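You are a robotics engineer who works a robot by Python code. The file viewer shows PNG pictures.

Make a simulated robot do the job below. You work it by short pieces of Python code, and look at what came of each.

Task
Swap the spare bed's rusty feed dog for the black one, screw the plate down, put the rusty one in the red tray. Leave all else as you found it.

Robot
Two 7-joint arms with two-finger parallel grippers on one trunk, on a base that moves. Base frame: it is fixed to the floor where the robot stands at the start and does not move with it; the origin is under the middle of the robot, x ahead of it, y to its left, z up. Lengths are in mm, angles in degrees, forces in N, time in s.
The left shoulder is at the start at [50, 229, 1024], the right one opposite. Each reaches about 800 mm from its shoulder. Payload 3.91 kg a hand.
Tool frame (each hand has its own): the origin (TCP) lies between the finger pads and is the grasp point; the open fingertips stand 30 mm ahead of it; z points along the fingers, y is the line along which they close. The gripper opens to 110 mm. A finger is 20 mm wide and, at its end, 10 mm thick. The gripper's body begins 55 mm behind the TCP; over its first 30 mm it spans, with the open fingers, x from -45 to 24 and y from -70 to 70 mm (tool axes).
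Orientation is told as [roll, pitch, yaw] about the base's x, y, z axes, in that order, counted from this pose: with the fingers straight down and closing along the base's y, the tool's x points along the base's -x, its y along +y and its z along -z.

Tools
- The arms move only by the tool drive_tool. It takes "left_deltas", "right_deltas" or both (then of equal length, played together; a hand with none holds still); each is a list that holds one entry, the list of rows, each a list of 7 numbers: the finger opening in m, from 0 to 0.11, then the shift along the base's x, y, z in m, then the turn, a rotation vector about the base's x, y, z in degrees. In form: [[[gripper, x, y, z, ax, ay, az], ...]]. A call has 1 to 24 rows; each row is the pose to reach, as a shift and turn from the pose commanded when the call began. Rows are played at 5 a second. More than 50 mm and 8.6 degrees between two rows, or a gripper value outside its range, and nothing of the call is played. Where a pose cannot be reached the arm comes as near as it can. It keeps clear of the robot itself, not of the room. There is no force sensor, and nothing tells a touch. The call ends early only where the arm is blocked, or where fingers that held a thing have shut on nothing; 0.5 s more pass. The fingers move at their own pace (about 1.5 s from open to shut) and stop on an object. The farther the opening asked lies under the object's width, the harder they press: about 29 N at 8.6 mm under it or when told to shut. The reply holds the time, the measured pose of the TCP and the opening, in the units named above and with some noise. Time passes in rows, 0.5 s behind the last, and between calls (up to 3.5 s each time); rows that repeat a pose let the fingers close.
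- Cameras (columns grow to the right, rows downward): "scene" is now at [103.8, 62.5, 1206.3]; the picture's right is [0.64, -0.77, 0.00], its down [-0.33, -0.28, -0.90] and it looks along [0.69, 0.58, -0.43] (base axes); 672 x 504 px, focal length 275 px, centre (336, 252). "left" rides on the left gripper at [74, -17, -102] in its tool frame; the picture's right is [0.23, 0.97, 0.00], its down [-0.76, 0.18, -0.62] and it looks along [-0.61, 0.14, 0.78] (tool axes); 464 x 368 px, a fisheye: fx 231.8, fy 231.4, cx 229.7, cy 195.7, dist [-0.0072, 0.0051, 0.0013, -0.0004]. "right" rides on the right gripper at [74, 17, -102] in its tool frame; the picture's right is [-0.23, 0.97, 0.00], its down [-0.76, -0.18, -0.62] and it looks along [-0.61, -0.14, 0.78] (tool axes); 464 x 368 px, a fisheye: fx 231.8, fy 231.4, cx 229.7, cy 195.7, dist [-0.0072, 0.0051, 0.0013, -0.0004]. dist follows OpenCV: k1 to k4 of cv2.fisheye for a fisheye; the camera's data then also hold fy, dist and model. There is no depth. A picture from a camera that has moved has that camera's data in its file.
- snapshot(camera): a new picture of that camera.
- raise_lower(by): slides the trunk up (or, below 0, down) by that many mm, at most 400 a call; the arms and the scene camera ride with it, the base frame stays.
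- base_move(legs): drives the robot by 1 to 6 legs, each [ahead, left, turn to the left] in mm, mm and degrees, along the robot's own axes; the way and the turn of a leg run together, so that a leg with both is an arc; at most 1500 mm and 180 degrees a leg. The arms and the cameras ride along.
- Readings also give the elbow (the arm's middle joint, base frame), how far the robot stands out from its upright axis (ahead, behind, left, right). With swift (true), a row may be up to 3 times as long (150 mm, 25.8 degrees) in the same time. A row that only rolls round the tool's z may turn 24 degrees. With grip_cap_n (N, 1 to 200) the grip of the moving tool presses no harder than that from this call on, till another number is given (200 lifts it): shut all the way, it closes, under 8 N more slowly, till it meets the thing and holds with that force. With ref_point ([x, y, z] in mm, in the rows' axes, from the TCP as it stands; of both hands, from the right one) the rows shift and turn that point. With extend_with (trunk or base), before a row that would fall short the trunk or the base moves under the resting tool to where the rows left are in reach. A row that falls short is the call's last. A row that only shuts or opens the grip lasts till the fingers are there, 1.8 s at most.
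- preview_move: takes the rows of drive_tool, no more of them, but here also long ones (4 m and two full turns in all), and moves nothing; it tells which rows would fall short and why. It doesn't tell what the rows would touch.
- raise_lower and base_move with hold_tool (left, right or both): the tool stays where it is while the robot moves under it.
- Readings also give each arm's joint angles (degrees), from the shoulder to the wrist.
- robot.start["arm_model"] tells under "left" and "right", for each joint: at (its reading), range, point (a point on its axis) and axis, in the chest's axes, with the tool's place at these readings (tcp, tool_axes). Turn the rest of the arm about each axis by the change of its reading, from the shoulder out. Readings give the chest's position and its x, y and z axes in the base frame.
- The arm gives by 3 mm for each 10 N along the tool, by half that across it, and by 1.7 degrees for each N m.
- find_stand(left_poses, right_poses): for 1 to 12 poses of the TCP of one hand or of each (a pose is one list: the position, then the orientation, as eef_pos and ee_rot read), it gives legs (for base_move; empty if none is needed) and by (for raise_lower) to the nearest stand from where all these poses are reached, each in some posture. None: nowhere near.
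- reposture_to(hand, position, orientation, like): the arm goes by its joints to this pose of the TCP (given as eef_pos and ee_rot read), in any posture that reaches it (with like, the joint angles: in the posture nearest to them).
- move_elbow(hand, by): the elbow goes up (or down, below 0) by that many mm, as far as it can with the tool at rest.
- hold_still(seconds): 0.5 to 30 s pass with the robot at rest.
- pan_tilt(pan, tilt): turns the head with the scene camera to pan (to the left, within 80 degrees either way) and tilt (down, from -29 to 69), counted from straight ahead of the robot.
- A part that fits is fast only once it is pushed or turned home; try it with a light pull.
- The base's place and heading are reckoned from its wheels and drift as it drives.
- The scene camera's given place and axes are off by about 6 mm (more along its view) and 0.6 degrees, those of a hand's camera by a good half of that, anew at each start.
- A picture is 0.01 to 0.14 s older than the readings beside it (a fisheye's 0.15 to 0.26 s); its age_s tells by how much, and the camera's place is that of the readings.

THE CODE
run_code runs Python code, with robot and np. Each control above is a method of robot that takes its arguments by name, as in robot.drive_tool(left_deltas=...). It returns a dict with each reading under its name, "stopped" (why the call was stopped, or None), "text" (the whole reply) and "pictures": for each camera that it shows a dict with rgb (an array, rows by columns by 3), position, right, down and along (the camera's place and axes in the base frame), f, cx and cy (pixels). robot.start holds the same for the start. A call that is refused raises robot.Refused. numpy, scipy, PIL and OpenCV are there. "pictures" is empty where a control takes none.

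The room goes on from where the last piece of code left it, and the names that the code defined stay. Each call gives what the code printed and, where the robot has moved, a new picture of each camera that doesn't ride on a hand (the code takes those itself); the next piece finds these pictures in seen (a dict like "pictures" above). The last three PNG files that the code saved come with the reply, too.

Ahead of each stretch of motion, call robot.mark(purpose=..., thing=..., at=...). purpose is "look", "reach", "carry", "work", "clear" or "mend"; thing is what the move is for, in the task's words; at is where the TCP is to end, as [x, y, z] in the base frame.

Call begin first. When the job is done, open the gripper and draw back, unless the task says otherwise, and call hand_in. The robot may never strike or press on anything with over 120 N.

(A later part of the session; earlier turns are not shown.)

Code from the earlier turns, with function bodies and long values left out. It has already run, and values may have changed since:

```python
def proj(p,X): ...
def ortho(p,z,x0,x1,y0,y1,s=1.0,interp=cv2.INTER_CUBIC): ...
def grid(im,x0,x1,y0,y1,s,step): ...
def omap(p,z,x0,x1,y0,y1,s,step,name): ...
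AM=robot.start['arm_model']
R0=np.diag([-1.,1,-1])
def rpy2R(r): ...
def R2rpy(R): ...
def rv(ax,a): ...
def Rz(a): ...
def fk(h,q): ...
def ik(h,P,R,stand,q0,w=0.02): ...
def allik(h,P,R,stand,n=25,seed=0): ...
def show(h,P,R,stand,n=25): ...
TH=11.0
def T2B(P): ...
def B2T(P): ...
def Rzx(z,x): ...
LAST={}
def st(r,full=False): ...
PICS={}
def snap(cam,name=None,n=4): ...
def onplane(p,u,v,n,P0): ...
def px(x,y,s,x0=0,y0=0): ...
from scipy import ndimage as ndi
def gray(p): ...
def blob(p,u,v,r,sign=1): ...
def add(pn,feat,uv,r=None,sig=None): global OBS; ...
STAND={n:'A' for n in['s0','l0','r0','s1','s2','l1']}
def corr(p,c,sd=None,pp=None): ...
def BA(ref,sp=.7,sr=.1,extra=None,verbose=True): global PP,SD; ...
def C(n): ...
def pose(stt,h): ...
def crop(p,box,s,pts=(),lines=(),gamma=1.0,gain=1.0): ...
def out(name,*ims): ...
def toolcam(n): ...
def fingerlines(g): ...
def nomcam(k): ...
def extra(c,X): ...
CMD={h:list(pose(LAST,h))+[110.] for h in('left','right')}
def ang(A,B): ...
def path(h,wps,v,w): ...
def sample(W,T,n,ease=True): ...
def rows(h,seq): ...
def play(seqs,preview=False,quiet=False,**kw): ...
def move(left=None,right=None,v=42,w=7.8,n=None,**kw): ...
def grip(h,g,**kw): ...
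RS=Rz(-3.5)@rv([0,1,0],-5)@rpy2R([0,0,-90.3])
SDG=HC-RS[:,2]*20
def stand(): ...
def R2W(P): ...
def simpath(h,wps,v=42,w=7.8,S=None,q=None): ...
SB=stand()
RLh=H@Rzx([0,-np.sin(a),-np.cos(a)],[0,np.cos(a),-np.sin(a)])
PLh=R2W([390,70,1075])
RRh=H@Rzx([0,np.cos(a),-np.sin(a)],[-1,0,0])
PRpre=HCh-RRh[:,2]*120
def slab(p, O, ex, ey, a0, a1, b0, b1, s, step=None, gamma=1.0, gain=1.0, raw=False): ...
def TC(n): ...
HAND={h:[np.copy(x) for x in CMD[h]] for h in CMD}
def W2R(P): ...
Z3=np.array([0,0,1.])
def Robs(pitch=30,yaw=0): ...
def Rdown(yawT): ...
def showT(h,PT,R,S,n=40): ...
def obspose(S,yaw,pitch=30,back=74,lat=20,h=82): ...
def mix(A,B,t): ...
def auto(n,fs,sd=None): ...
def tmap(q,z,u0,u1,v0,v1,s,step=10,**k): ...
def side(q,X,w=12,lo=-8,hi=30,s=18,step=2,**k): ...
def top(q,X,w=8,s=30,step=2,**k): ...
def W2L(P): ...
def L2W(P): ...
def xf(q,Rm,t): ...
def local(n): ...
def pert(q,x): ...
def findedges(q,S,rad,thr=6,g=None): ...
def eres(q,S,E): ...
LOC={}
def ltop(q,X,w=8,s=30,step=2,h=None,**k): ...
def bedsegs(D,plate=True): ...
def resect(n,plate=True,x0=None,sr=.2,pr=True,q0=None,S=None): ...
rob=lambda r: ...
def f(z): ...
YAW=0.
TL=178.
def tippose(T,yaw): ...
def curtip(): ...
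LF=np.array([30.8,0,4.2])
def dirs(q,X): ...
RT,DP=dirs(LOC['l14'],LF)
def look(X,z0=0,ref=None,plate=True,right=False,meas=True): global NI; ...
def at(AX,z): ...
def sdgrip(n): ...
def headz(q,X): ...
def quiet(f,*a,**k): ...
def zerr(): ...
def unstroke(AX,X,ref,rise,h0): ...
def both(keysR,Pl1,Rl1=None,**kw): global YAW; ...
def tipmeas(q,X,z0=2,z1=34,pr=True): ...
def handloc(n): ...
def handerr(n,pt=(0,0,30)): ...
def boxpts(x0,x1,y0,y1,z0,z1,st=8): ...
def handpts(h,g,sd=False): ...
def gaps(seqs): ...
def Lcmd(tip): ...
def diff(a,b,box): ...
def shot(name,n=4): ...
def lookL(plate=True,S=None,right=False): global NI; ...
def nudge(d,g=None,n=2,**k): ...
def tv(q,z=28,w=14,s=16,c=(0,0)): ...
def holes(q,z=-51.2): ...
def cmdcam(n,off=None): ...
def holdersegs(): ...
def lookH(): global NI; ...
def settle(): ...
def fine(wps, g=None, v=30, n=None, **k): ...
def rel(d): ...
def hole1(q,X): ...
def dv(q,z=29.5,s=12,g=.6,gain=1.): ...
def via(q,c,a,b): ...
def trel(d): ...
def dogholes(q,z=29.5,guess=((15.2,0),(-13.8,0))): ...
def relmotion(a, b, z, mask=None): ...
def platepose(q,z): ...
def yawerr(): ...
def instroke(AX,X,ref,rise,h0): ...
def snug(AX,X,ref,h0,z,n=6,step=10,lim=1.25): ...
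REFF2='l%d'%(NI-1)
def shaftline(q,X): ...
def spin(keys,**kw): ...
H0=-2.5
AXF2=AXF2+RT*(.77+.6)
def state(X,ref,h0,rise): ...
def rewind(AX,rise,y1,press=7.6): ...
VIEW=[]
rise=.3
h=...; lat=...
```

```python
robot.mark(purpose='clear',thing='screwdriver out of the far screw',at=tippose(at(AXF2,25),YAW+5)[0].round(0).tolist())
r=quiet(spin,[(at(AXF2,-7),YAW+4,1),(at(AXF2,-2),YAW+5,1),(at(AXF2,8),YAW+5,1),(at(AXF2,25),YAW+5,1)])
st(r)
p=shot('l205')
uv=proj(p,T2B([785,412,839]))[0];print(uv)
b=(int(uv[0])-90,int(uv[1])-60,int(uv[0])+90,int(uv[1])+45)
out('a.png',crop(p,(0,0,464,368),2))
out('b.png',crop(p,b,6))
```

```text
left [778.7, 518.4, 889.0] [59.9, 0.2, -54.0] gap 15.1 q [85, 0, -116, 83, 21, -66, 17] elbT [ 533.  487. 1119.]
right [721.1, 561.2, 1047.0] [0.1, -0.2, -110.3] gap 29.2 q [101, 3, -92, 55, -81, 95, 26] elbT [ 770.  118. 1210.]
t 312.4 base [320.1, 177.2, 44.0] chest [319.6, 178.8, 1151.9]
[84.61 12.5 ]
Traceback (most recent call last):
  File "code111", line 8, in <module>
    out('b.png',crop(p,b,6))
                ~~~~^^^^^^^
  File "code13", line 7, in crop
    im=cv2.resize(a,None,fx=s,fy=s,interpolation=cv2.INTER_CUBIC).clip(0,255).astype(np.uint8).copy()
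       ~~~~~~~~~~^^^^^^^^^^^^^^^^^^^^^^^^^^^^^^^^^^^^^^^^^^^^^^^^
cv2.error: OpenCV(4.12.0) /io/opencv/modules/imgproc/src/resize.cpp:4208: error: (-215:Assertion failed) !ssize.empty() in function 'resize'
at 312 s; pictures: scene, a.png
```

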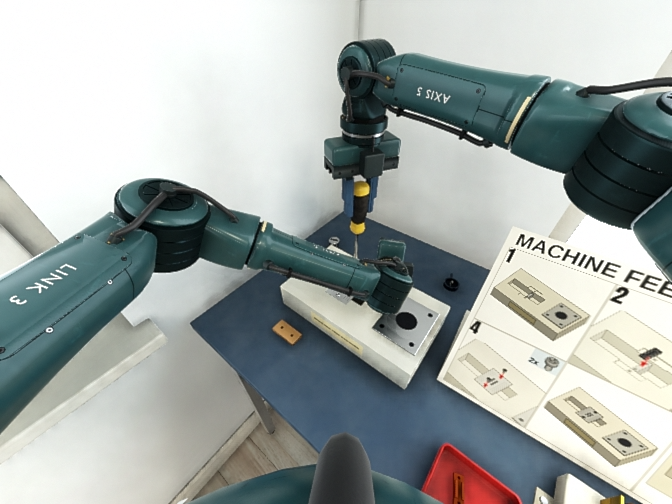

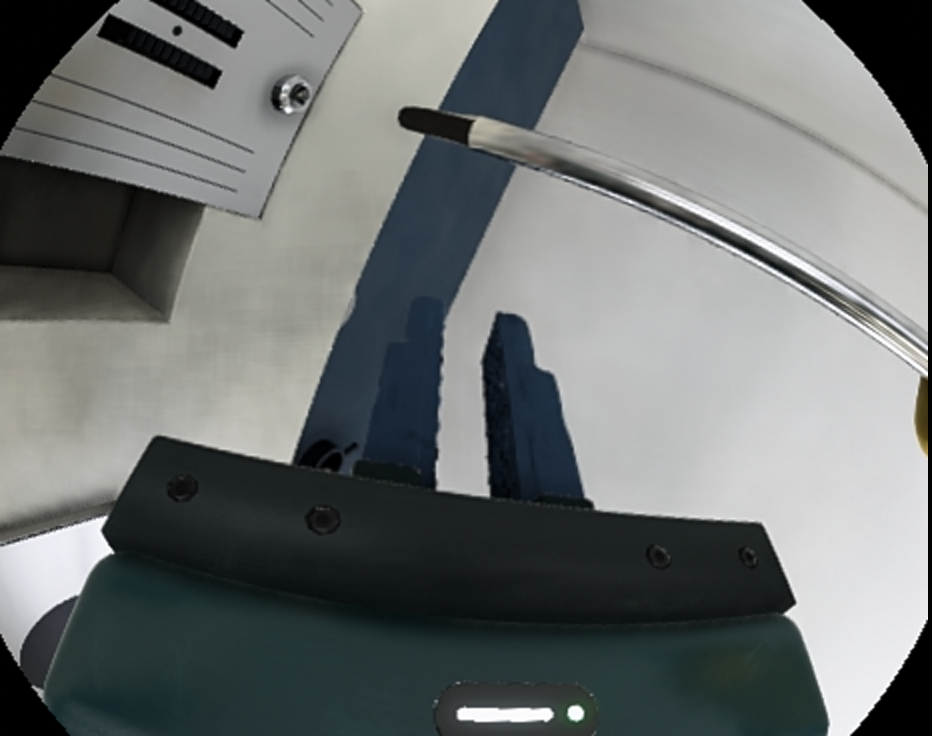

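```python
print(HAND);print(PLh,RLh,PRpre,RRh,SDG,RS,SB)
H=Rz(stand()[2])
PL,RL,_=CMD['left']
PLc,RLc=R2W([430,30,975]),H@Rz(-12)@Rzx([1,0,-.85],[0,1,0])
PRc,RRc=R2W([460,-130,1130]),H@R0
print('L now',B2T(PL),W2R(PL),'Lc',B2T(PLc),'R now',B2T(CMD['right'][0]),W2R(CMD['right'][0]),'Rc',B2T(PRc), ang(RL,RLc), ang(CMD['right'][1],RRc))
wl=[(PL-RL[:,2]*70,RL,15),(PLc,RLc,50)]
simpath('left',wl)
wr=[(CMD['right'][0]+[0,0,30],Rdown(YAW+30),0),(PRc,RRc,0)]
simpath('right',wr)
```

```text
{'left': [array([ 688.01,  230.76, 1075.  ]), array([[ 0.05,  1.  , -0.05],
       [ 0.71, -0.08, -0.71],
       [-0.71,  0.  , -0.71]]), array(0.)], 'right': [array([ 686.22,  196.56, 1082.89]), array([[-1.  ,  0.06,  0.05],
       [ 0.08,  0.74,  0.67],
       [ 0.01,  0.67, -0.74]]), array(44.)], 'stand': (293.8, 190.8, np.float64(-4.387280298643754), 1150.2)}
[ 688.01  230.76 1075.  ] [[ 0.05  1.   -0.05]
 [ 0.71 -0.08 -0.71]
 [-0.71  0.   -0.71]] [ 680.44  132.06 1145.71] [[-1.    0.05  0.05]
 [ 0.08  0.71  0.71]
 [ 0.    0.71 -0.71]] [907.56 589.11 813.42] [[ 0.07  0.99  0.09]
 [ 1.   -0.07 -0.01]
 [ 0.    0.09 -1.  ]] (293.8, 190.8, np.float64(-4.387280298643754), 1150.2)
L now [865.57 359.58 887.48] [567.82 -75.32 887.48] Lc [692.65 373.2  975.  ] R now [ 815.77  413.9  1046.2 ] [ 555.49   -2.67 1046.2 ] Rc [ 804.72  255.13 1130.  ] 11.149191331833384 153.88575196402067
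left 0 [  87.    2. -115.   90.   21.  -71.   19.] e0.0 elT [ 530.  495. 1126.]
left 3 [  98.   21. -112.  125.   33.  -80.   17.] e0.0 elT [ 463.  571. 1187.]
left 4 [ 100.   24. -111.  129.   36.  -79.   16.] e0.0 elT [ 446.  583. 1196.]
right 0 [101.   3. -92.  54. -81.  95.  21.] e0.0 elT [ 768.  119. 1209.]
right 3 [103.   2. -90.  52. -80.  98.  -4.] e0.0 elT [ 764.  121. 1219.]
right 6 [103.   9. -88.  62. -80. 100. -24.] e0.0 elT [ 782.   90. 1223.]
right 9 [104.  15. -86.  71. -80. 101. -46.] e0.0 elT [ 795.   59. 1225.]
right 12 [104.  21. -84.  79. -79. 103. -68.] e0.0 elT [ 805.   30. 1225.]
right 15 [104.  26. -81.  85. -78. 106. -90.] e0.0 elT [ 812.    2. 1224.]
right 18 [ 104.   31.  -78.   91.  -77.  108. -113.] e0.0 elT [ 816.  -24. 1221.]
right 19 [ 104.   32.  -78.   92.  -77.  108. -117.] e0.0 elT [ 816.  -28. 1221.]
at 312 s; pictures: none, as the robot has not moved
```

```python
n=11
W,T=path('left',[(PL-RL[:,2]*70,RL,25),(PLc,RLc,50)],42,7.8)
sl=sample(W,T,8);sl+= [sl[-1]]*(n-8)
P0=CMD['right'][0];yend=stand()[2]-TH
ts=np.array([.06,.16,.27,.38,.49,.60,.70,.80,.89,.96,1.])
up=np.array([.15,.38,.6,.78,.9,.97,1,1,1,1,1]);la=np.array([0,0,0,.03,.12,.28,.48,.68,.85,.96,1])
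sr=[(np.r_[P0[:2]+(PRc-P0)[:2]*a,P0[2]+(PRc[2]-P0[2])*u],Rdown(YAW+(yend-YAW)*t),0) for t,u,a in zip(ts,up,la)]
SEQ={'left':sl,'right':sr}
gaps(SEQ)
play(SEQ,preview=True)
# later path at stand B
q=np.array([100,24,-111,129,36,-79,16.])
HB=Rz(SB[2]);toB=lambda P:HB@np.array(P,float)+[SB[0],SB[1],0]
keep=[np.copy(x) for x in CMD['left']]
CMD['left']=[toB([430,30,975]),HB@Rz(-12)@Rzx([1,0,-.85],[0,1,0]),50.]
simpath('left',[(PLh-RLh[:,2]*70,RLh,50),(PLh,RLh,50),(T2B([750,270,1050]),HB@Rzx([0,-.45,-1],[0,1,0]),0),(T2B([810,355,1015]),HB@Rzx([0,-.2,-1],[0,1,0]),0),(SDG+[-50,-20,135],RS,0),(SDG,RS,0)],S=SB,q=q)
CMD['left']=[keep[0],keep[1],float(keep[2])]
```

```text
[(23, 857), (36, 871), (44, 885), (35, 894), (25, 903), (33, 912), (67, 921), (89, 925), (98, 925), (106, 925), (110, 925)]
every row is in reach
left 0 [ 102.   28. -109.  131.   41.  -75.   14.] e0.0 elT [ 736.  391. 1202.]
left 3 [106.  47. -98. 130.  76. -58.  -7.] e0.0 elT [ 699.  488. 1211.]
left 6 [104.  58. -87. 121. 115. -61. -30.] e0.0 elT [ 670.  535. 1194.]
left 9 [ 98.  55. -88. 119. 120. -56. -31.] e0.0 elT [ 685.  520. 1179.]
left 12 [102.  70. -89. 120. 118. -76. -41.] e0.0 elT [ 627.  580. 1176.]
left 15 [102.  75. -93. 110. 107. -89. -55.] e0.0 elT [ 604.  598. 1169.]
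left 18 [ 97.  65. -97.  87.  95. -84. -68.] e0.0 elT [ 649.  563. 1165.]
left 21 [  85.   53. -100.   63.   93.  -72.  -79.] e0.0 elT [ 691.  511. 1130.]
left 23 [ 78.  44. -99.  46.  96. -66. -88.] e0.0 elT [ 709.  473. 1097.]
at 312 s; pictures: scene
```

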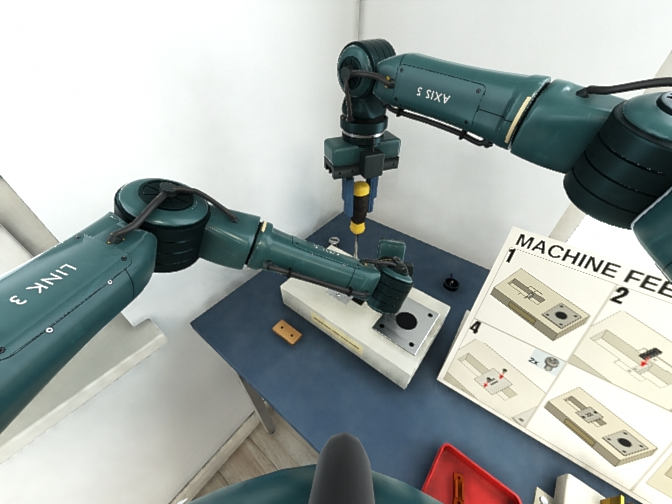

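```python
W,T=path('left',[(PL-RL[:,2]*100,RL,15),(PLc,RLc,50)],42,7.8)
sl=sample(W,T,8);sl+= [sl[-1]]*(n-8)
SEQ={'left':sl,'right':sr}
assert gaps(SEQ)>20
robot.mark(purpose='carry',thing='screwdriver back to its place',at=PRc.round(0).tolist())
r=play(SEQ,swift=True);YAW=yend
p=shot('l206')
uv=proj(p,T2B([785,412,839]))[0];print(uv)
b=(max(0,int(uv[0])-80),max(0,int(uv[1])-60),int(uv[0])+80,int(uv[1])+60)
out('a.png',crop(p,(0,0,464,368),2))
out('b.png',crop(p,b,6))
```

```text
[(23, 857), (37, 872), (49, 888), (53, 902), (36, 910), (36, 916), (66, 922), (89, 925), (98, 925), (106, 925), (110, 925)]
left [607.9, 497.9, 975.3] [49.6, 0.0, -57.8] gap 50.0 q [100, 24, -110, 130, 36, -80, 15] elbT [ 448.  586. 1192.]
right [741.6, 404.8, 1131.4] [0.0, 0.0, 43.6] gap 29.2 q [110, 32, -87, 92, -72, 103, -118] elbT [ 809.  -36. 1247.]
t 315.2 base [320.1, 177.2, 44.0] chest [319.6, 178.9, 1152.6]
!! ["left joints allow a turn about the tool's z of: [240.0, -240.0]", "right joints allow a turn about the tool's z of: [310.0, -50.0]"] None
  err left [-0.81 -0.61  0.3 ] [-0.02  0.03  0.31]
  err right [0.35 0.81 1.4 ] [ 0.    0.   -0.29]
[197.09  97.56]
at 315 s; pictures: scene, a.png, b.png
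```

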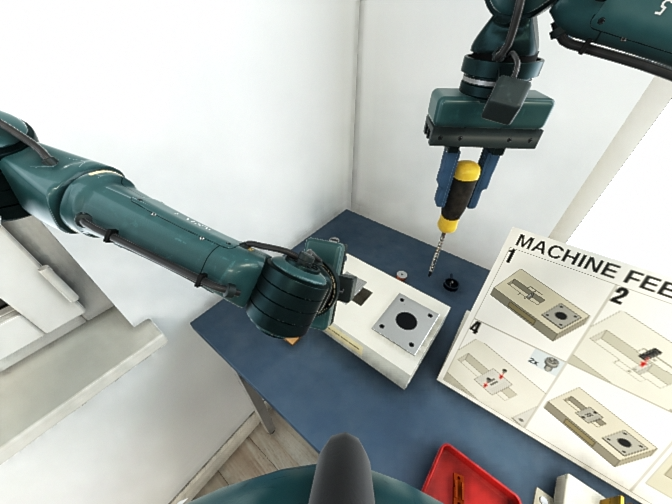

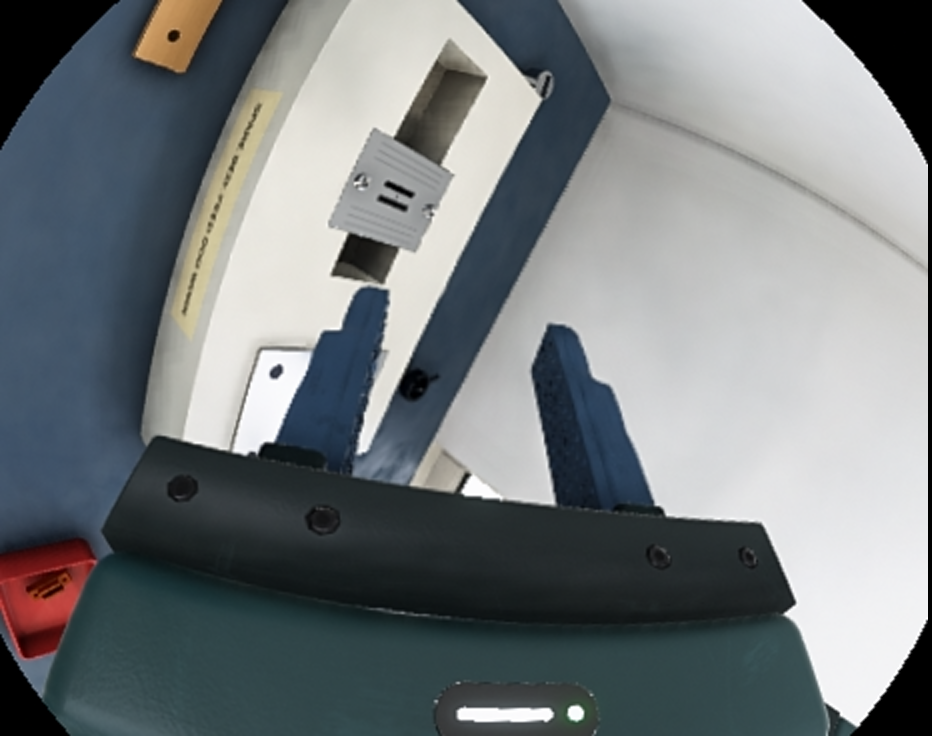

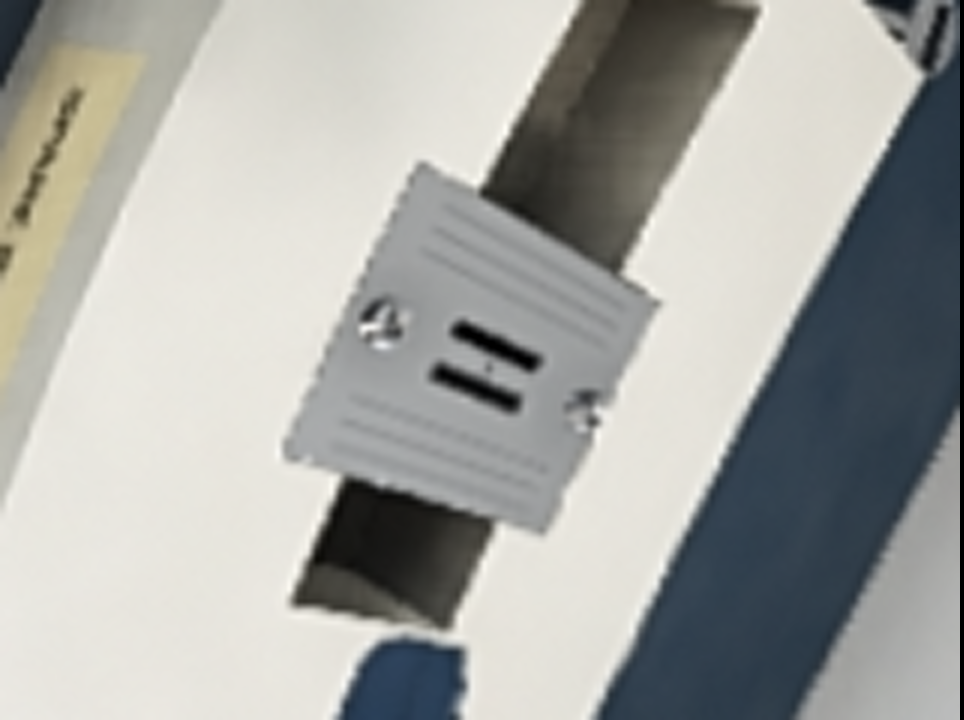

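```python
x,y,hd=LAST['robot x, y, heading'];th=-4.4-hd
d=Rz(-(hd+th/2))@np.array([296.3-x,189.7-y,0])/np.sinc(np.radians(th/2)/np.pi)
print(d,th)
robot.mark(purpose='carry',thing='screwdriver back to its place',at=toB([460,-130,1130]).round(0).tolist())
r=robot.base_move(legs=[[round(float(d[0]),1),round(float(d[1]),1),round(float(th),1)]]);st(r)
r=robot.pan_tilt(pan=25,tilt=35);st(r)
CUR='B2'
H=Rz(stand()[2])
CMD['left'][:2]=[R2W([430,30,975]),H@Rz(-12)@Rzx([1,0,-.85],[0,1,0])];CMD['right'][:2]=[R2W([460,-130,1130]),H@R0]
for h in CMD:
    P,R=pose(LAST,h);print(h,P-CMD[h][0],ang(R,CMD[h][1]))
for h in CMD: CMD[h][:2]=pose(LAST,h)
p=shot('s207');print(stand(),SB)
print([(k,STAND.get(k)) for k in PICS if STAND.get(k)!='C'])
out('a.png',crop(p,(0,0,672,504),2,pts=[[909,589,793.5],[850,526,785]]))
```

```text
[-18.71  20.42   0.  ] -48.4
left [724.4, 190.6, 976.3] [49.6, 0.0, -105.7] gap 50.0 q [100, 24, -110, 130, 36, -80, 16] elbT [ 739.  375. 1193.]
right [743.9, 29.1, 1130.1] [0.0, 0.0, -4.4] gap 29.2 q [110, 32, -87, 92, -72, 103, -118] elbT [ 523. -311. 1246.]
t 317.6 base [298.8, 189.3, -3.9] chest [295.4, 191.0, 1151.9]
left [724.7, 191.0, 976.1] [49.6, 0.0, -105.7] gap 50.0 q [100, 24, -110, 130, 36, -80, 15] elbT [ 739.  374. 1193.]
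right [744.3, 29.5, 1130.0] [-0.1, 0.0, -4.4] gap 29.2 q [110, 32, -87, 92, -72, 103, -118] elbT [ 523. -311. 1246.]
t 318.8 base [298.8, 189.3, -3.9] chest [295.8, 191.4, 1151.9]
left [-2.15 -0.27  1.1 ] 0.3100938952845778
right [-1.29 -0.07  0.  ] 0.4044965049075762
(295.8, 191.4, np.float64(-4.0080593648549065), 1151.9) (293.8, 190.8, np.float64(-4.387280298643754), 1150.2)
[('s0', 'A'), ('l0', 'A'), ('r0', 'A'), ('s1', 'A'), ('s2', 'A'), ('l1', 'A'), ('l2', 'B'), ('s3', 'B'), ('r2', 'B'), ('l3', 'B'), ('s4', 'B'), ('r3', 'B'), ('l4', 'B'), ('l5', 'B'), ('l6', 'B'), ('r6', 'B'), ('s6', 'B'), ('l7', 'B'), ('r7', 'B'), ('s7', 'B'), ('l8', 'B'), ('r8', 'B'), ('s8', 'B'), ('r9', 'B'), ('l9', 'B'), ('s9', 'B'), ('s207', 'B2')]
at 319 s; pictures: scene, a.png
```

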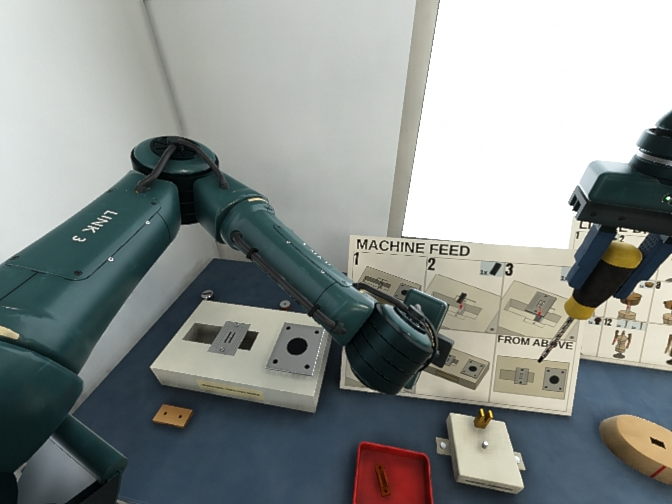

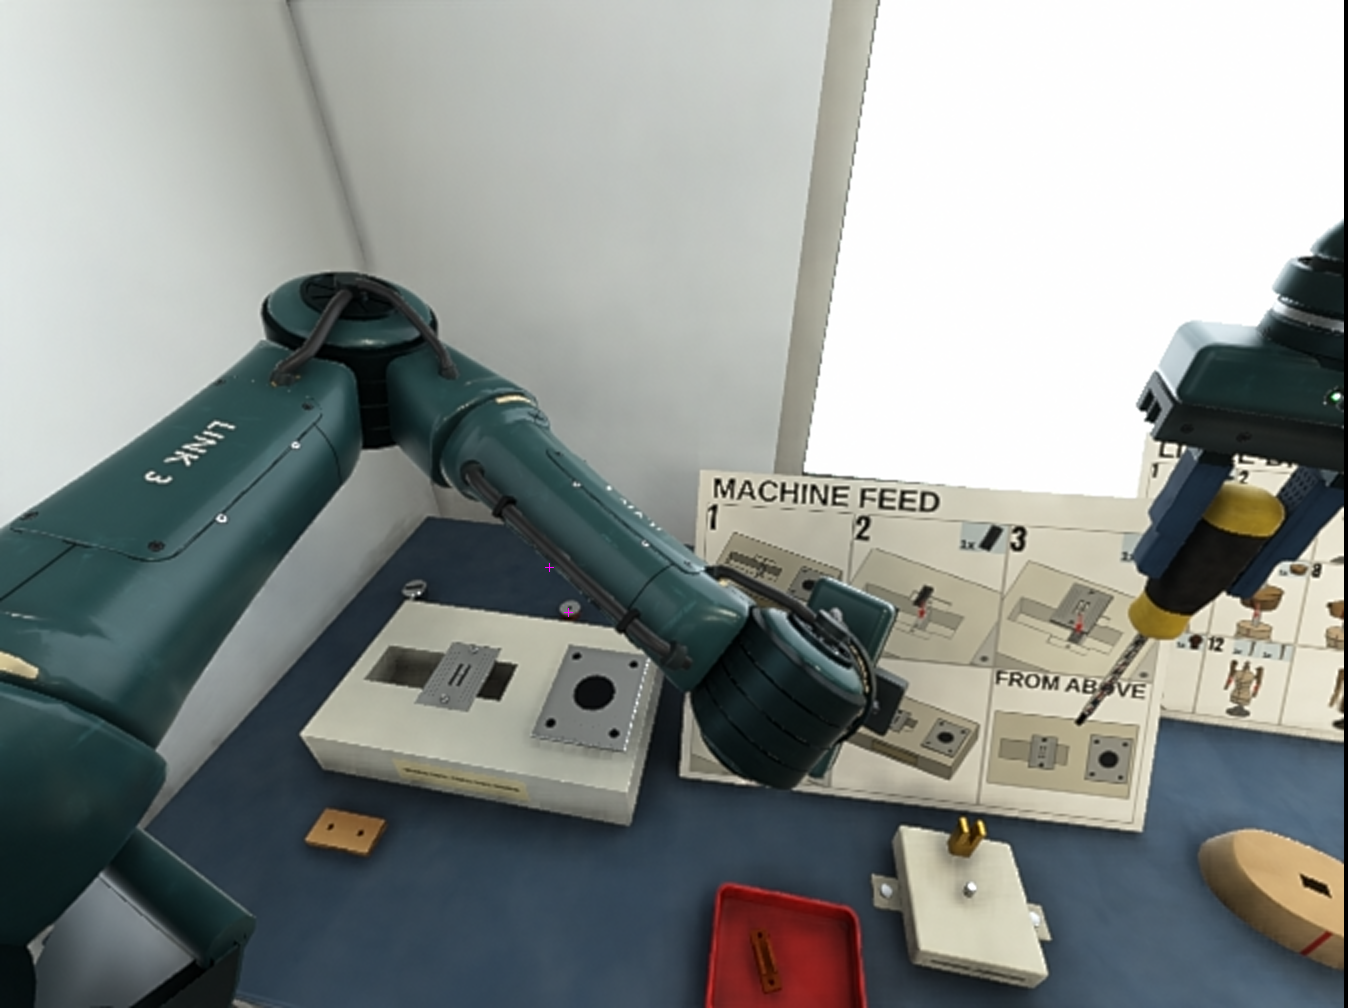

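```python
p=shot('r207')
out('a.png',crop(C('r9'),(120,60,340,280),3),crop(p,(120,60,340,280),3))
out('b.png',crop(C('s8'),(0,0,672,504),1),crop(C('s7'),(0,0,672,504),1))
out('c.png',crop(C('l7'),(0,0,464,368),1.5),crop(C('l8'),(0,0,464,368),1.5))
for k in ['l6','l7','l8','l9']: print(k,PICS[k].get('cmd'))
```

```text
l6 {'left': [array([ 688.01,  230.76, 1075.  ]), array([[ 0.05,  1.  , -0.05],
       [ 0.71, -0.08, -0.71],
       [-0.71,  0.  , -0.71]]), array(0.)], 'right': [array([ 680.44,  132.06, 1145.71]), array([[-1.  ,  0.05,  0.05],
       [ 0.08,  0.71,  0.71],
       [ 0.  ,  0.71, -0.71]]), array(56.)]}
l7 {'left': [array([ 688.01,  230.76, 1075.  ]), array([[ 0.05,  1.  , -0.05],
       [ 0.71, -0.08, -0.71],
       [-0.71,  0.  , -0.71]]), array(0.)], 'right': [array([ 686.22,  196.56, 1082.89]), array([[-1.  ,  0.06,  0.05],
       [ 0.08,  0.74,  0.67],
       [ 0.01,  0.67, -0.74]]), array(44.)]}
l8 {'left': [array([ 688.01,  230.76, 1075.  ]), array([[ 0.05,  1.  , -0.05],
       [ 0.71, -0.08, -0.71],
       [-0.71,  0.  , -0.71]]), array(50.)], 'right': [array([ 686.22,  196.56, 1082.89]), array([[-1.  ,  0.06,  0.05],
       [ 0.08,  0.74,  0.67],
       [ 0.01,  0.67, -0.74]]), array(0.)]}
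l9 {'left': [array([725.93, 186.52, 975.  ]), array([[ 0.28,  0.62,  0.73],
       [ 0.96, -0.18, -0.21],
       [ 0.  ,  0.76, -0.65]]), array(14.)], 'right': [array([ 743.61,   24.69, 1130.  ]), array([[-1.  ,  0.08,  0.  ],
       [ 0.08,  1.  ,  0.  ],
       [ 0.  ,  0.  , -1.  ]]), array(0.)]}
at 319 s; pictures: a.png, b.png, c.png
```

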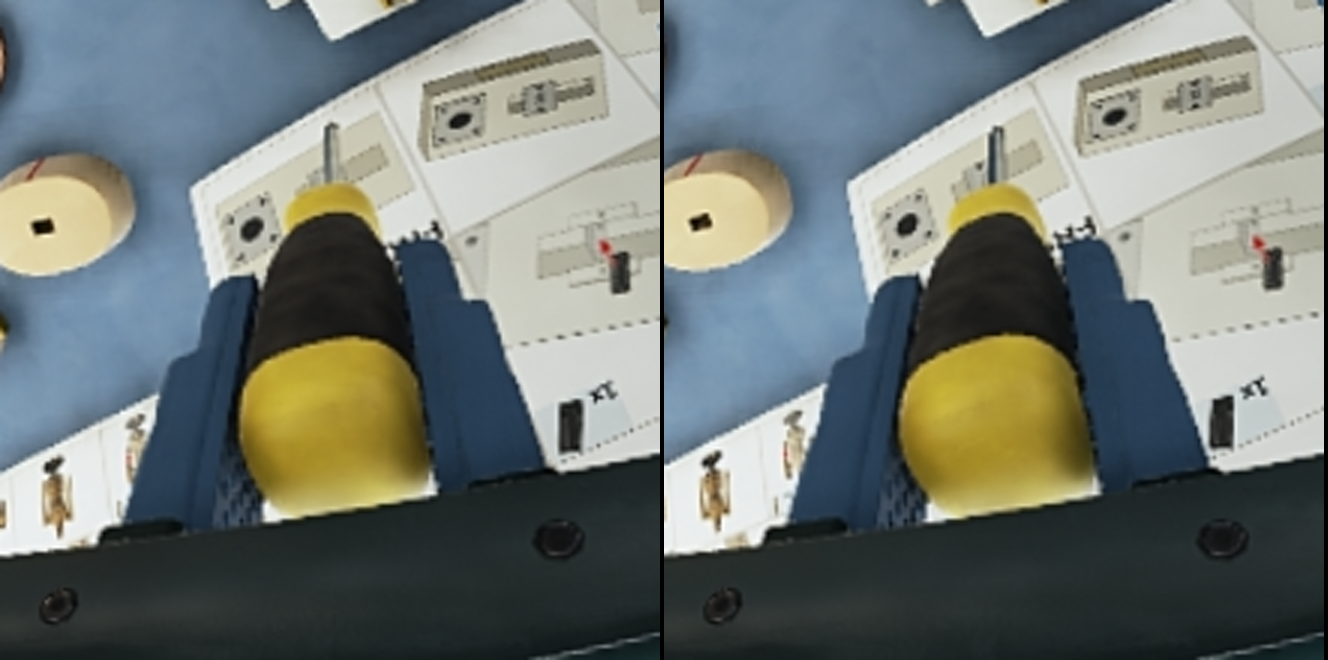

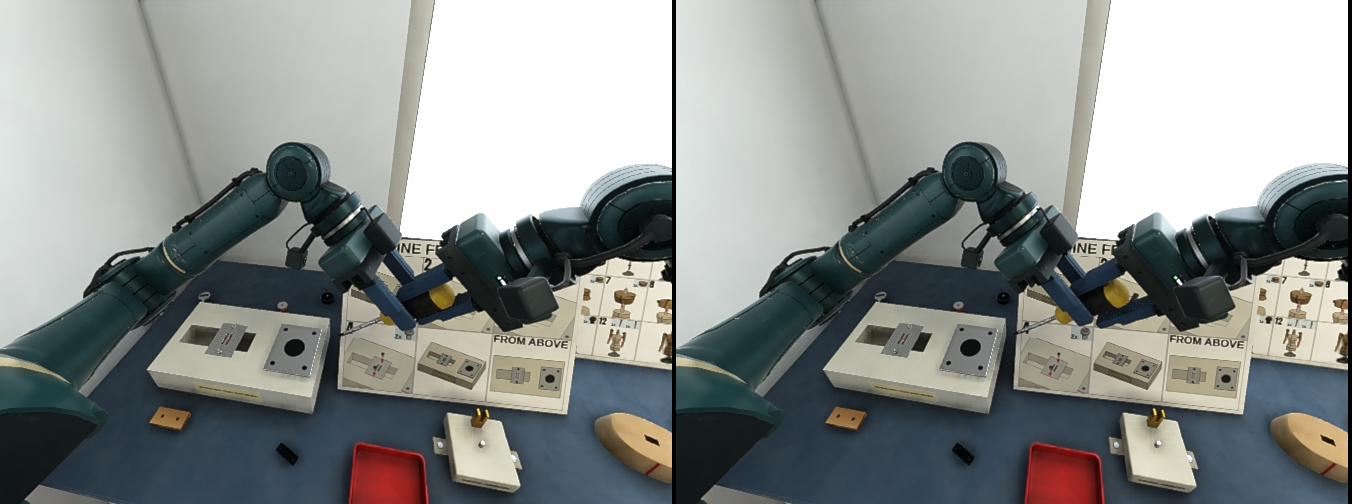

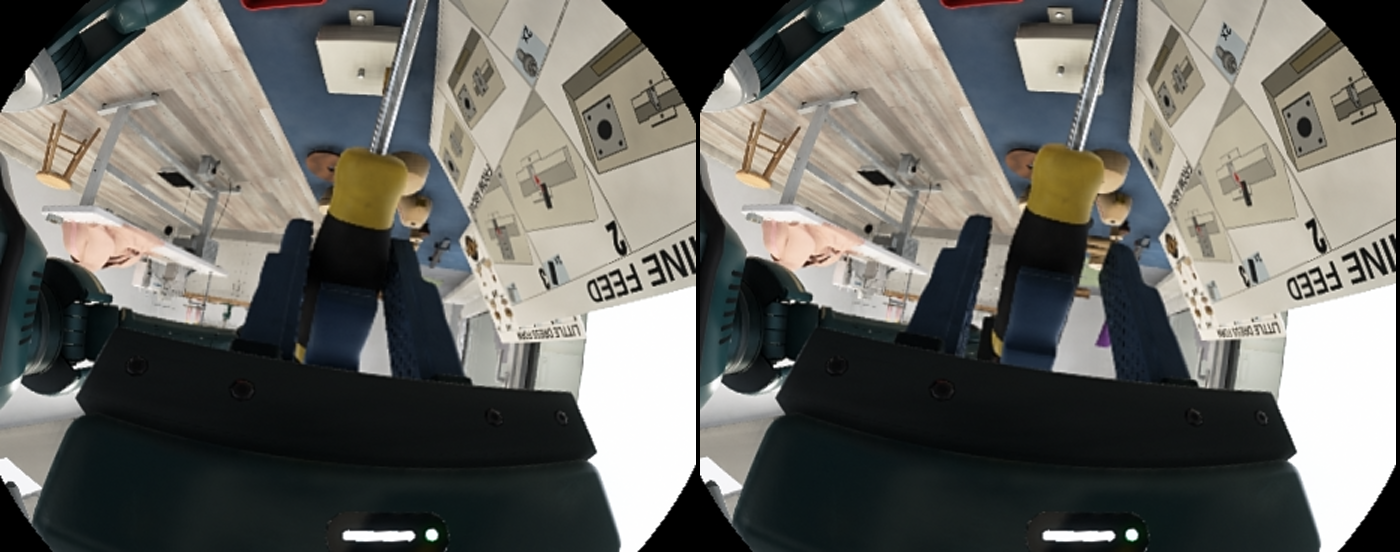

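```python
SN=(297.3,191.3,-4.0);HN=Rz(SN[2])
def fromB(P,R): return HN@HB.T@(np.array(P,float)-[296.0,190.3,0])+[SN[0],SN[1],0],HN@HB.T@R
PL2,RL2=fromB(*HAND['left'][:2]);PR2,RR2=fromB(*HAND['right'][:2])
print(PL2,PR2)
PLpre=PL2-RL2[:,2]*65
W,T=path('left',[(R2W([410,110,1060]),mix(CMD['left'][1],RL2,.5),50),(PLpre,RL2,50)],42,7.8);print(T)
n=int(np.ceil(T[-1]+1));sl=sample(W,T,n)
W,T=path('right',[(PR2-RR2[:,2]*70,RR2,0),(PR2,RR2,0)],42,7.8);print(T)
sr=sample(W,T,n)
SEQ={'left':sl,'right':sr};gaps(SEQ);play(SEQ,preview=True)
# clearance to the board
def boardgap(pts):
    t=np.array([B2T(p) for p in pts]);nrm=np.array([-262,153.])/np.hypot(262,153)
    s=np.clip(((t[:,0]-745)*153+(t[:,2]-778)*262)/(153**2+262**2),0,1)
    return np.sqrt((t[:,0]-745-153*s)**2+(t[:,2]-778-262*s)**2+np.maximum(t[:,1]-186,0)**2).min()
print([int(boardgap((handpts('left',g)@R.T+P)[::5])) for P,R,g in sl])
print([int(boardgap((handpts('right',g,True)@R.T+P)[::5])) for P,R,g in sr])
simpath('left',[(R2W([410,110,1060]),mix(CMD['left'][1],RL2,.5),50),(PLpre,RL2,50),(PL2,RL2,50),(T2B([790,260,1055]),HN@Rzx([0,-.5,-1],[0,1,0]),0),(T2B([880,360,1000]),HN@Rzx([0,-.2,-1],[0,1,0]),0),(SDG+[-30,-10,110],RS,0),(SDG,RS,0)])
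print(AM['left']['range'])
```

```text
[ 689.03  234.41 1075.  ] [ 687.47  200.2  1082.89]
[0.   4.07 8.13]
[0.   5.39 7.06]
[(108, 936), (107, 955), (98, 975), (84, 995), (72, 1015), (49, 1032), (31, 1048), (23, 1066), (24, 1084), (29, 1092)]
every row is in reach
[65, 72, 79, 87, 95, 105, 116, 128, 129, 130]
[100, 103, 106, 110, 115, 121, 128, 119, 102, 94]
left 0 [ 101.   29. -108.  131.   41.  -76.   13.] e0.0 elT [ 736.  399. 1200.]
left 3 [107.  53. -98. 131.  78. -59. -12.] e0.0 elT [ 683.  518. 1209.]
left 6 [105.  59. -89. 122. 114. -60. -31.] e0.0 elT [ 664.  544. 1198.]
left 9 [ 99.  54. -89. 119. 120. -55. -31.] e0.0 elT [ 684.  522. 1184.]
left 12 [102.  65. -91. 113. 120. -73. -43.] e0.0 elT [ 645.  566. 1182.]
left 15 [102.  68. -94. 100. 111. -85. -57.] e0.0 elT [ 634.  576. 1177.]
left 18 [  97.   62. -100.   82.   99.  -83.  -71.] e0.0 elT [ 659.  553. 1169.]
left 21 [  86.   51. -102.   60.   95.  -71.  -81.] e0.0 elT [ 696.  506. 1134.]
left 23 [  79.   44. -102.   46.   97.  -65.  -88.] e0.0 elT [ 710.  473. 1101.]
[[-66.0, 170.0], [-23.0, 147.0], [-147.0, 147.0], [2.0, 144.0], [-164.0, 164.0], [-115.0, 115.0], [-172.0, 172.0]]
at 319 s; pictures: scene
```

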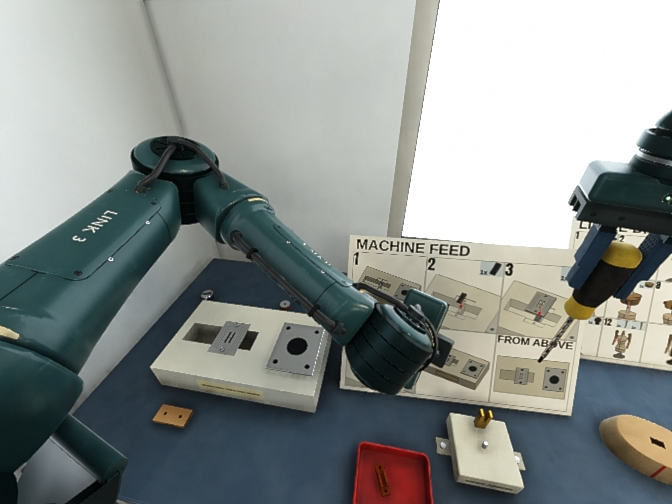

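```python
sl2=sl+[sl[-1]]
sr2=sample(W,T,11)
SEQ={'left':sl2,'right':sr2};assert gaps(SEQ)>22
robot.mark(purpose='reach',thing='screwdriver handle (hand-over to the left hand)',at=PL2.round(0).tolist())
r=play(SEQ)
p=shot('l208');s=shot('s208')
out('a.png',crop(p,(0,0,464,368),2,lines=[[PLpre+RL2[:,2]*30,PL2+RL2[:,2]*20]]))
out('b.png',crop(s,(280,120,560,360),4))
```

```text
[(109, 936), (110, 955), (107, 975), (96, 995), (88, 1015), (67, 1032), (50, 1048), (38, 1066), (34, 1084), (29, 1092), (29, 1092)]
left [693.3, 280.9, 1121.2] [0.2, -44.9, -94.2] gap 50.0 q [106, 60, -88, 116, 129, -63, -37] elbT [ 662.  549. 1197.]
right [688.0, 199.6, 1083.2] [42.0, 0.4, -4.2] gap 29.2 q [93, 32, -79, 112, -76, 59, -101] elbT [ 542. -317. 1167.]
t 321.5 base [298.8, 189.3, -3.9] chest [295.9, 191.4, 1151.8]
!! ["left joints allow a turn about the tool's z of: [140.0, -230.0]", "right joints allow a turn about the tool's z of: [350.0, -70.0]"] None
  err left [1.06 0.64 0.24] [ 0.09 -0.15 -0.06]
  err right [ 0.53 -0.6   0.31] [ 0.03  0.   -0.19]
at 321 s; pictures: scene, a.png, b.png
```

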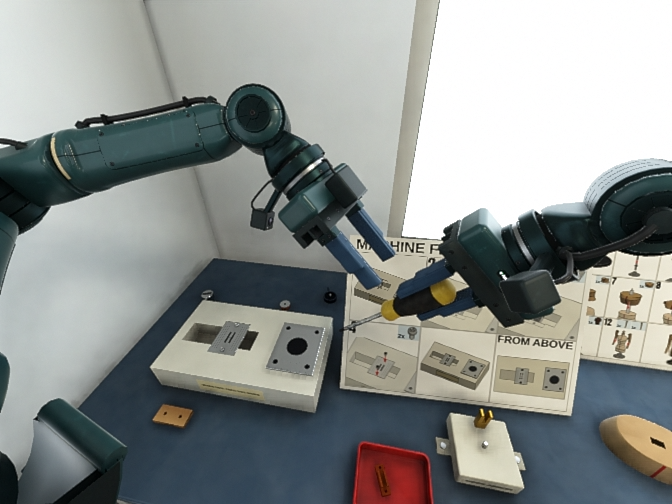

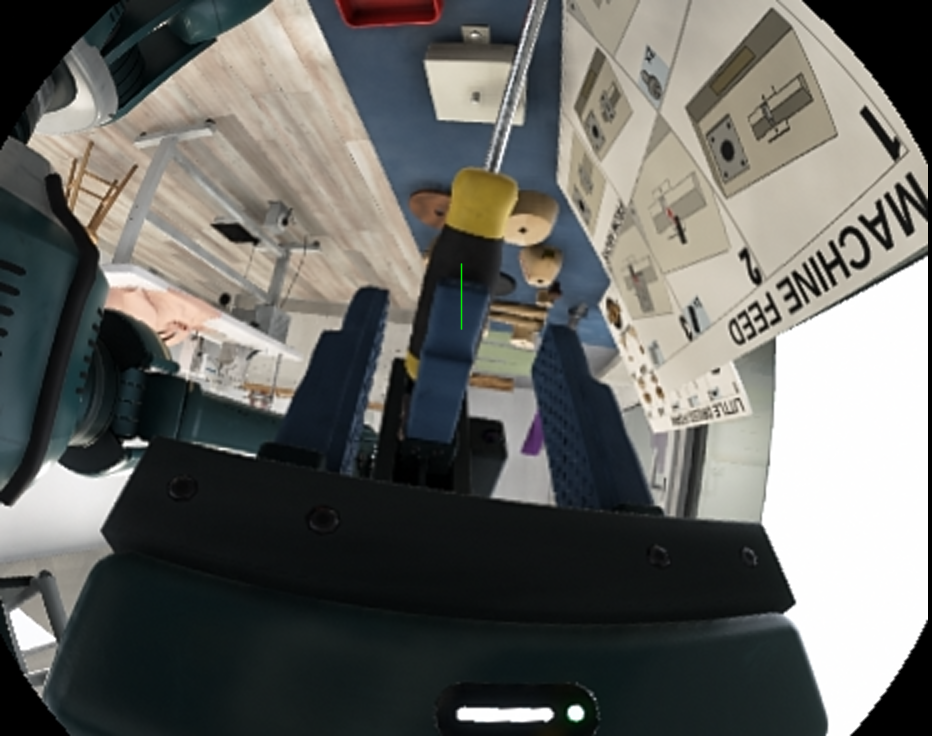

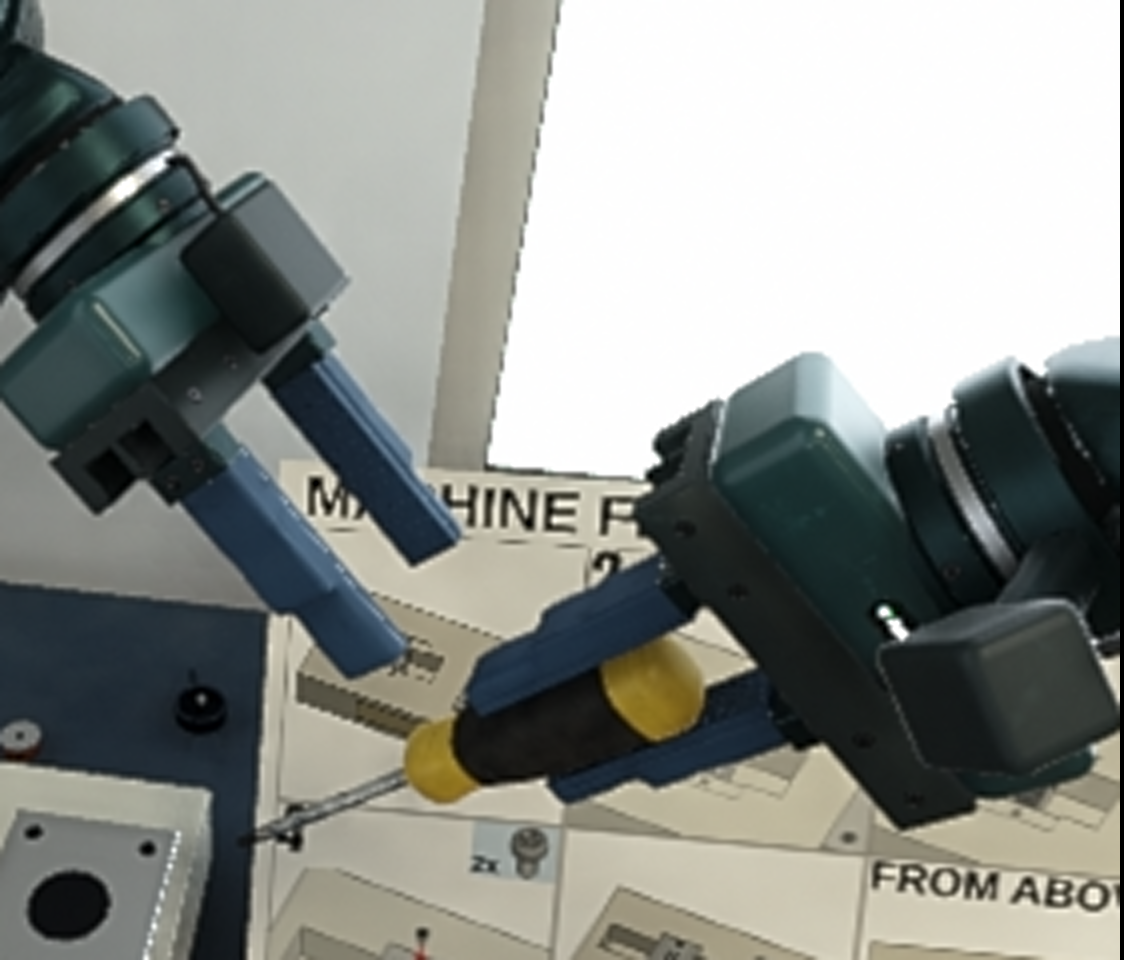

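```python
W,T=path('left',[(PL2,RL2,48)],25,7.8);sl=sample(W,T,4)+[(PL2,RL2,0)]
r=play({'left':sl})
p=shot('l209');s=shot('s209')
out('a.png',crop(C('l7'),(120,40,350,280),3),crop(p,(120,40,350,280),3))
out('b.png',crop(C('s7'),(320,220,480,350),4),crop(s,(320,220,480,350),4))
```

```text
left [690.8, 234.2, 1074.0] [0.2, -44.9, -94.2] gap 32.1 q [102, 54, -93, 119, 122, -53, -33] elbT [ 684.  520. 1194.]
right [687.6, 200.1, 1083.1] [42.0, 0.3, -4.1] gap 29.2 q [93, 32, -79, 112, -76, 59, -101] elbT [ 542. -317. 1167.]
t 323.4 base [298.8, 189.3, -3.9] chest [295.8, 191.4, 1151.8]
!! ["left joints allow a turn about the tool's z of: [150.0, -230.0]"] None
  err left [ 1.77 -0.21 -1.  ] [ 0.09 -0.15 -0.06]
  err right [ 0.13 -0.1   0.21] [ 0.03 -0.1  -0.09]
at 323 s; pictures: scene, a.png, b.png
```

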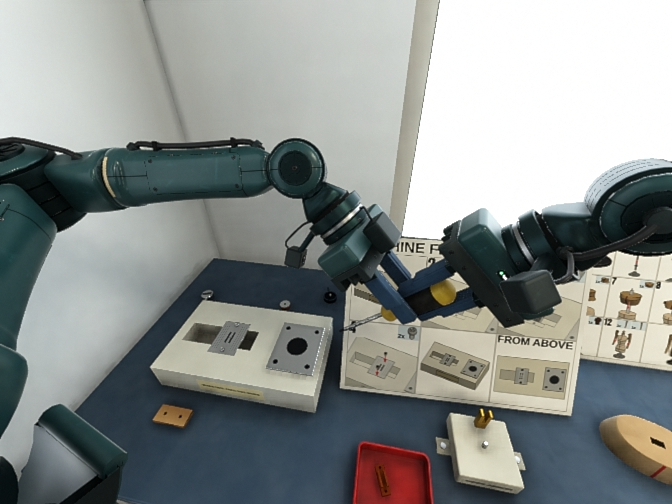

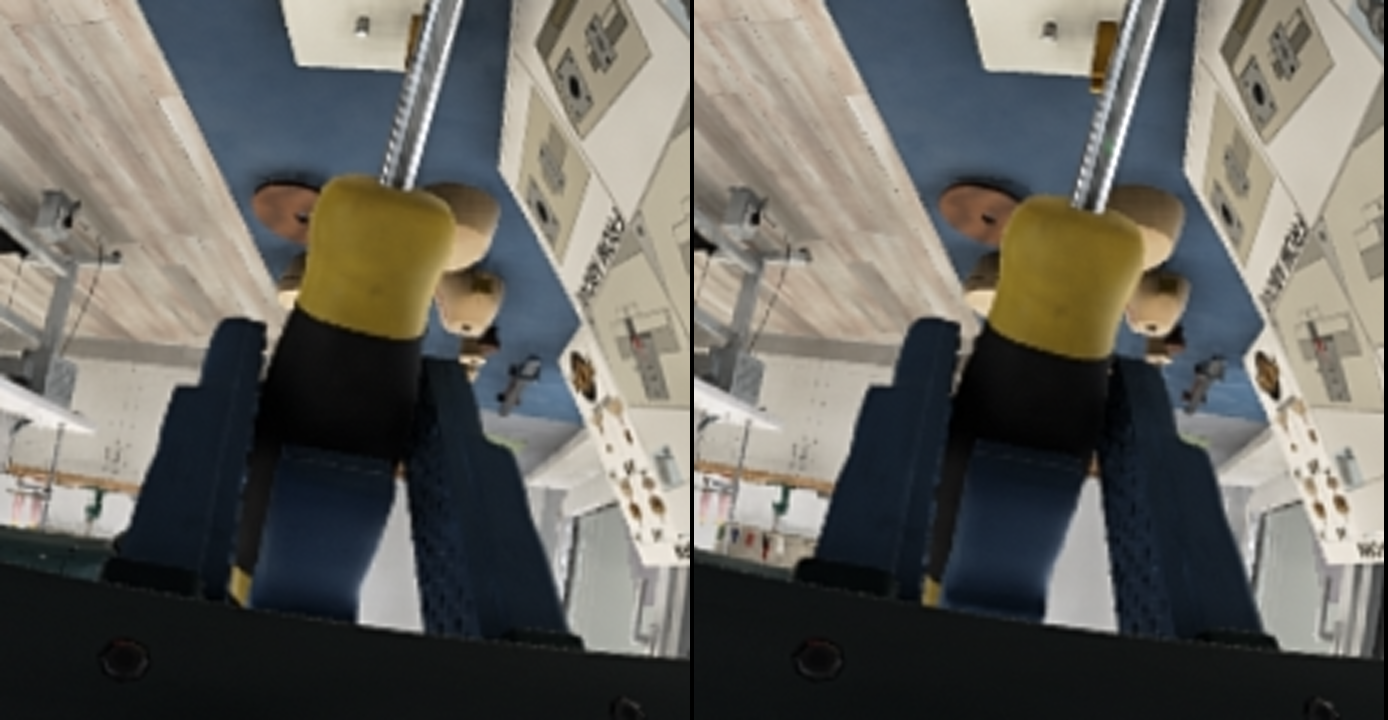

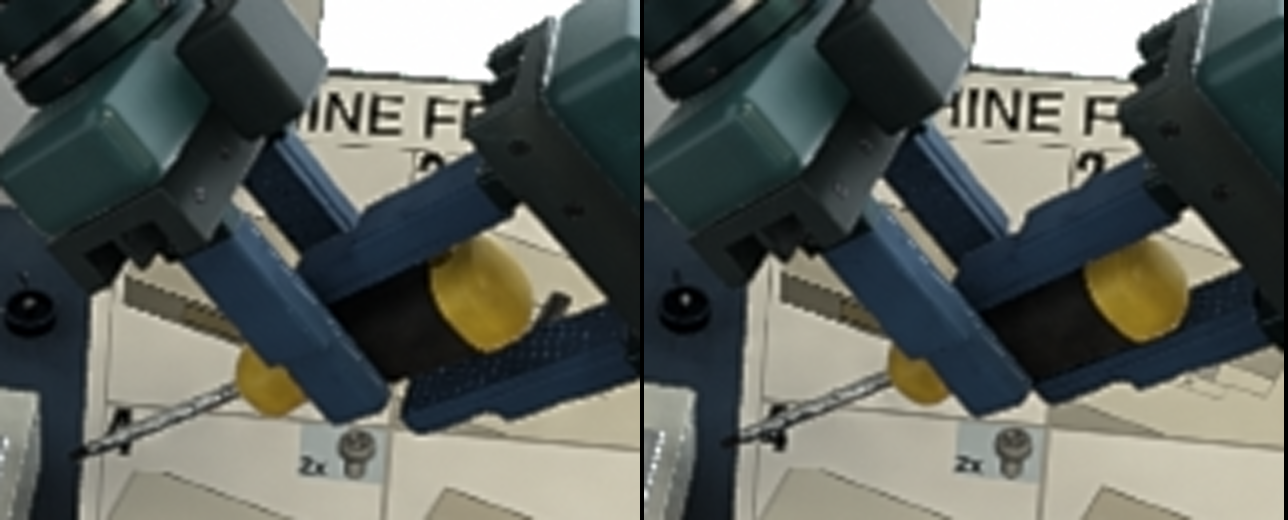

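```python
PRr=R2W([360,-150,1130]);RRr=mix(RR2,H@R0,.4)
robot.mark(purpose='clear',thing='screwdriver (right hand lets go)',at=PRr.round(0).tolist())
CMD['right'][2]=46.
W,T=path('right',[(PR2-RR2[:,2]*75,RR2,46,30),(PRr,RRr,60)],42,7.8)
r=play({'right':[(PR2,RR2,46)]+sample(W,T,int(np.ceil(T[-1]+1)))})
p=shot('l210');s=shot('s210')
out('a.png',crop(C('l6'),(120,0,350,280),3),crop(p,(120,0,350,280),3))
out('b.png',crop(C('s6'),(180,220,480,380),2.2),crop(s,(180,220,480,380),2.2))
out('c.png',crop(C('l3'),(0,0,464,368),1.5),crop(C('l4'),(0,0,464,368),1.5))
for k in ['l2','l3','l4','l5']: print(k,PICS[k].get('cmd',{}).get('left'),PICS[k]['position'])
```

```text
left [690.5, 234.3, 1073.9] [0.1, -44.9, -94.2] gap 32.1 q [102, 54, -93, 119, 122, -53, -33] elbT [ 684.  520. 1194.]
right [645.3, 17.0, 1129.8] [25.3, 0.2, -3.9] gap 58.3 q [101, 57, -72, 119, -61, 87, -113] elbT [ 424. -394. 1195.]
t 325.9 base [298.8, 189.3, -3.9] chest [295.9, 191.4, 1152.4]
!! ["right joints allow a turn about the tool's z of: [310.0, -60.0]"] None
  err left [ 1.47 -0.11 -1.1 ] [ 0.09 -0.08 -0.13]
  err right [ 0.86  0.4  -0.2 ] [ 0.12 -0.05  0.14]
l2 None [ 772.   572.6 1084.8]
l3 [array([903.94, 588.  , 875.69]), array([[ 0.03,  1.  ,  0.09],
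       [ 1.  , -0.03,  0.  ],
       [ 0.  ,  0.09, -1.  ]]), array(60.)] [879.9 663.  975.5]
l4 [array([907.56, 589.11, 813.42]), array([[ 0.07,  0.99,  0.09],
       [ 1.  , -0.07, -0.01],
       [ 0.  ,  0.09, -1.  ]]), array(48.)] [887.2 667.  916.1]
l5 [array([907.56, 589.11, 813.42]), array([[ 0.07,  0.99,  0.09],
       [ 1.  , -0.07, -0.01],
       [ 0.  ,  0.09, -1.  ]]), array(0.)] [887.2 666.8 916.3]
at 326 s; pictures: scene, a.png, b.png, c.png
```

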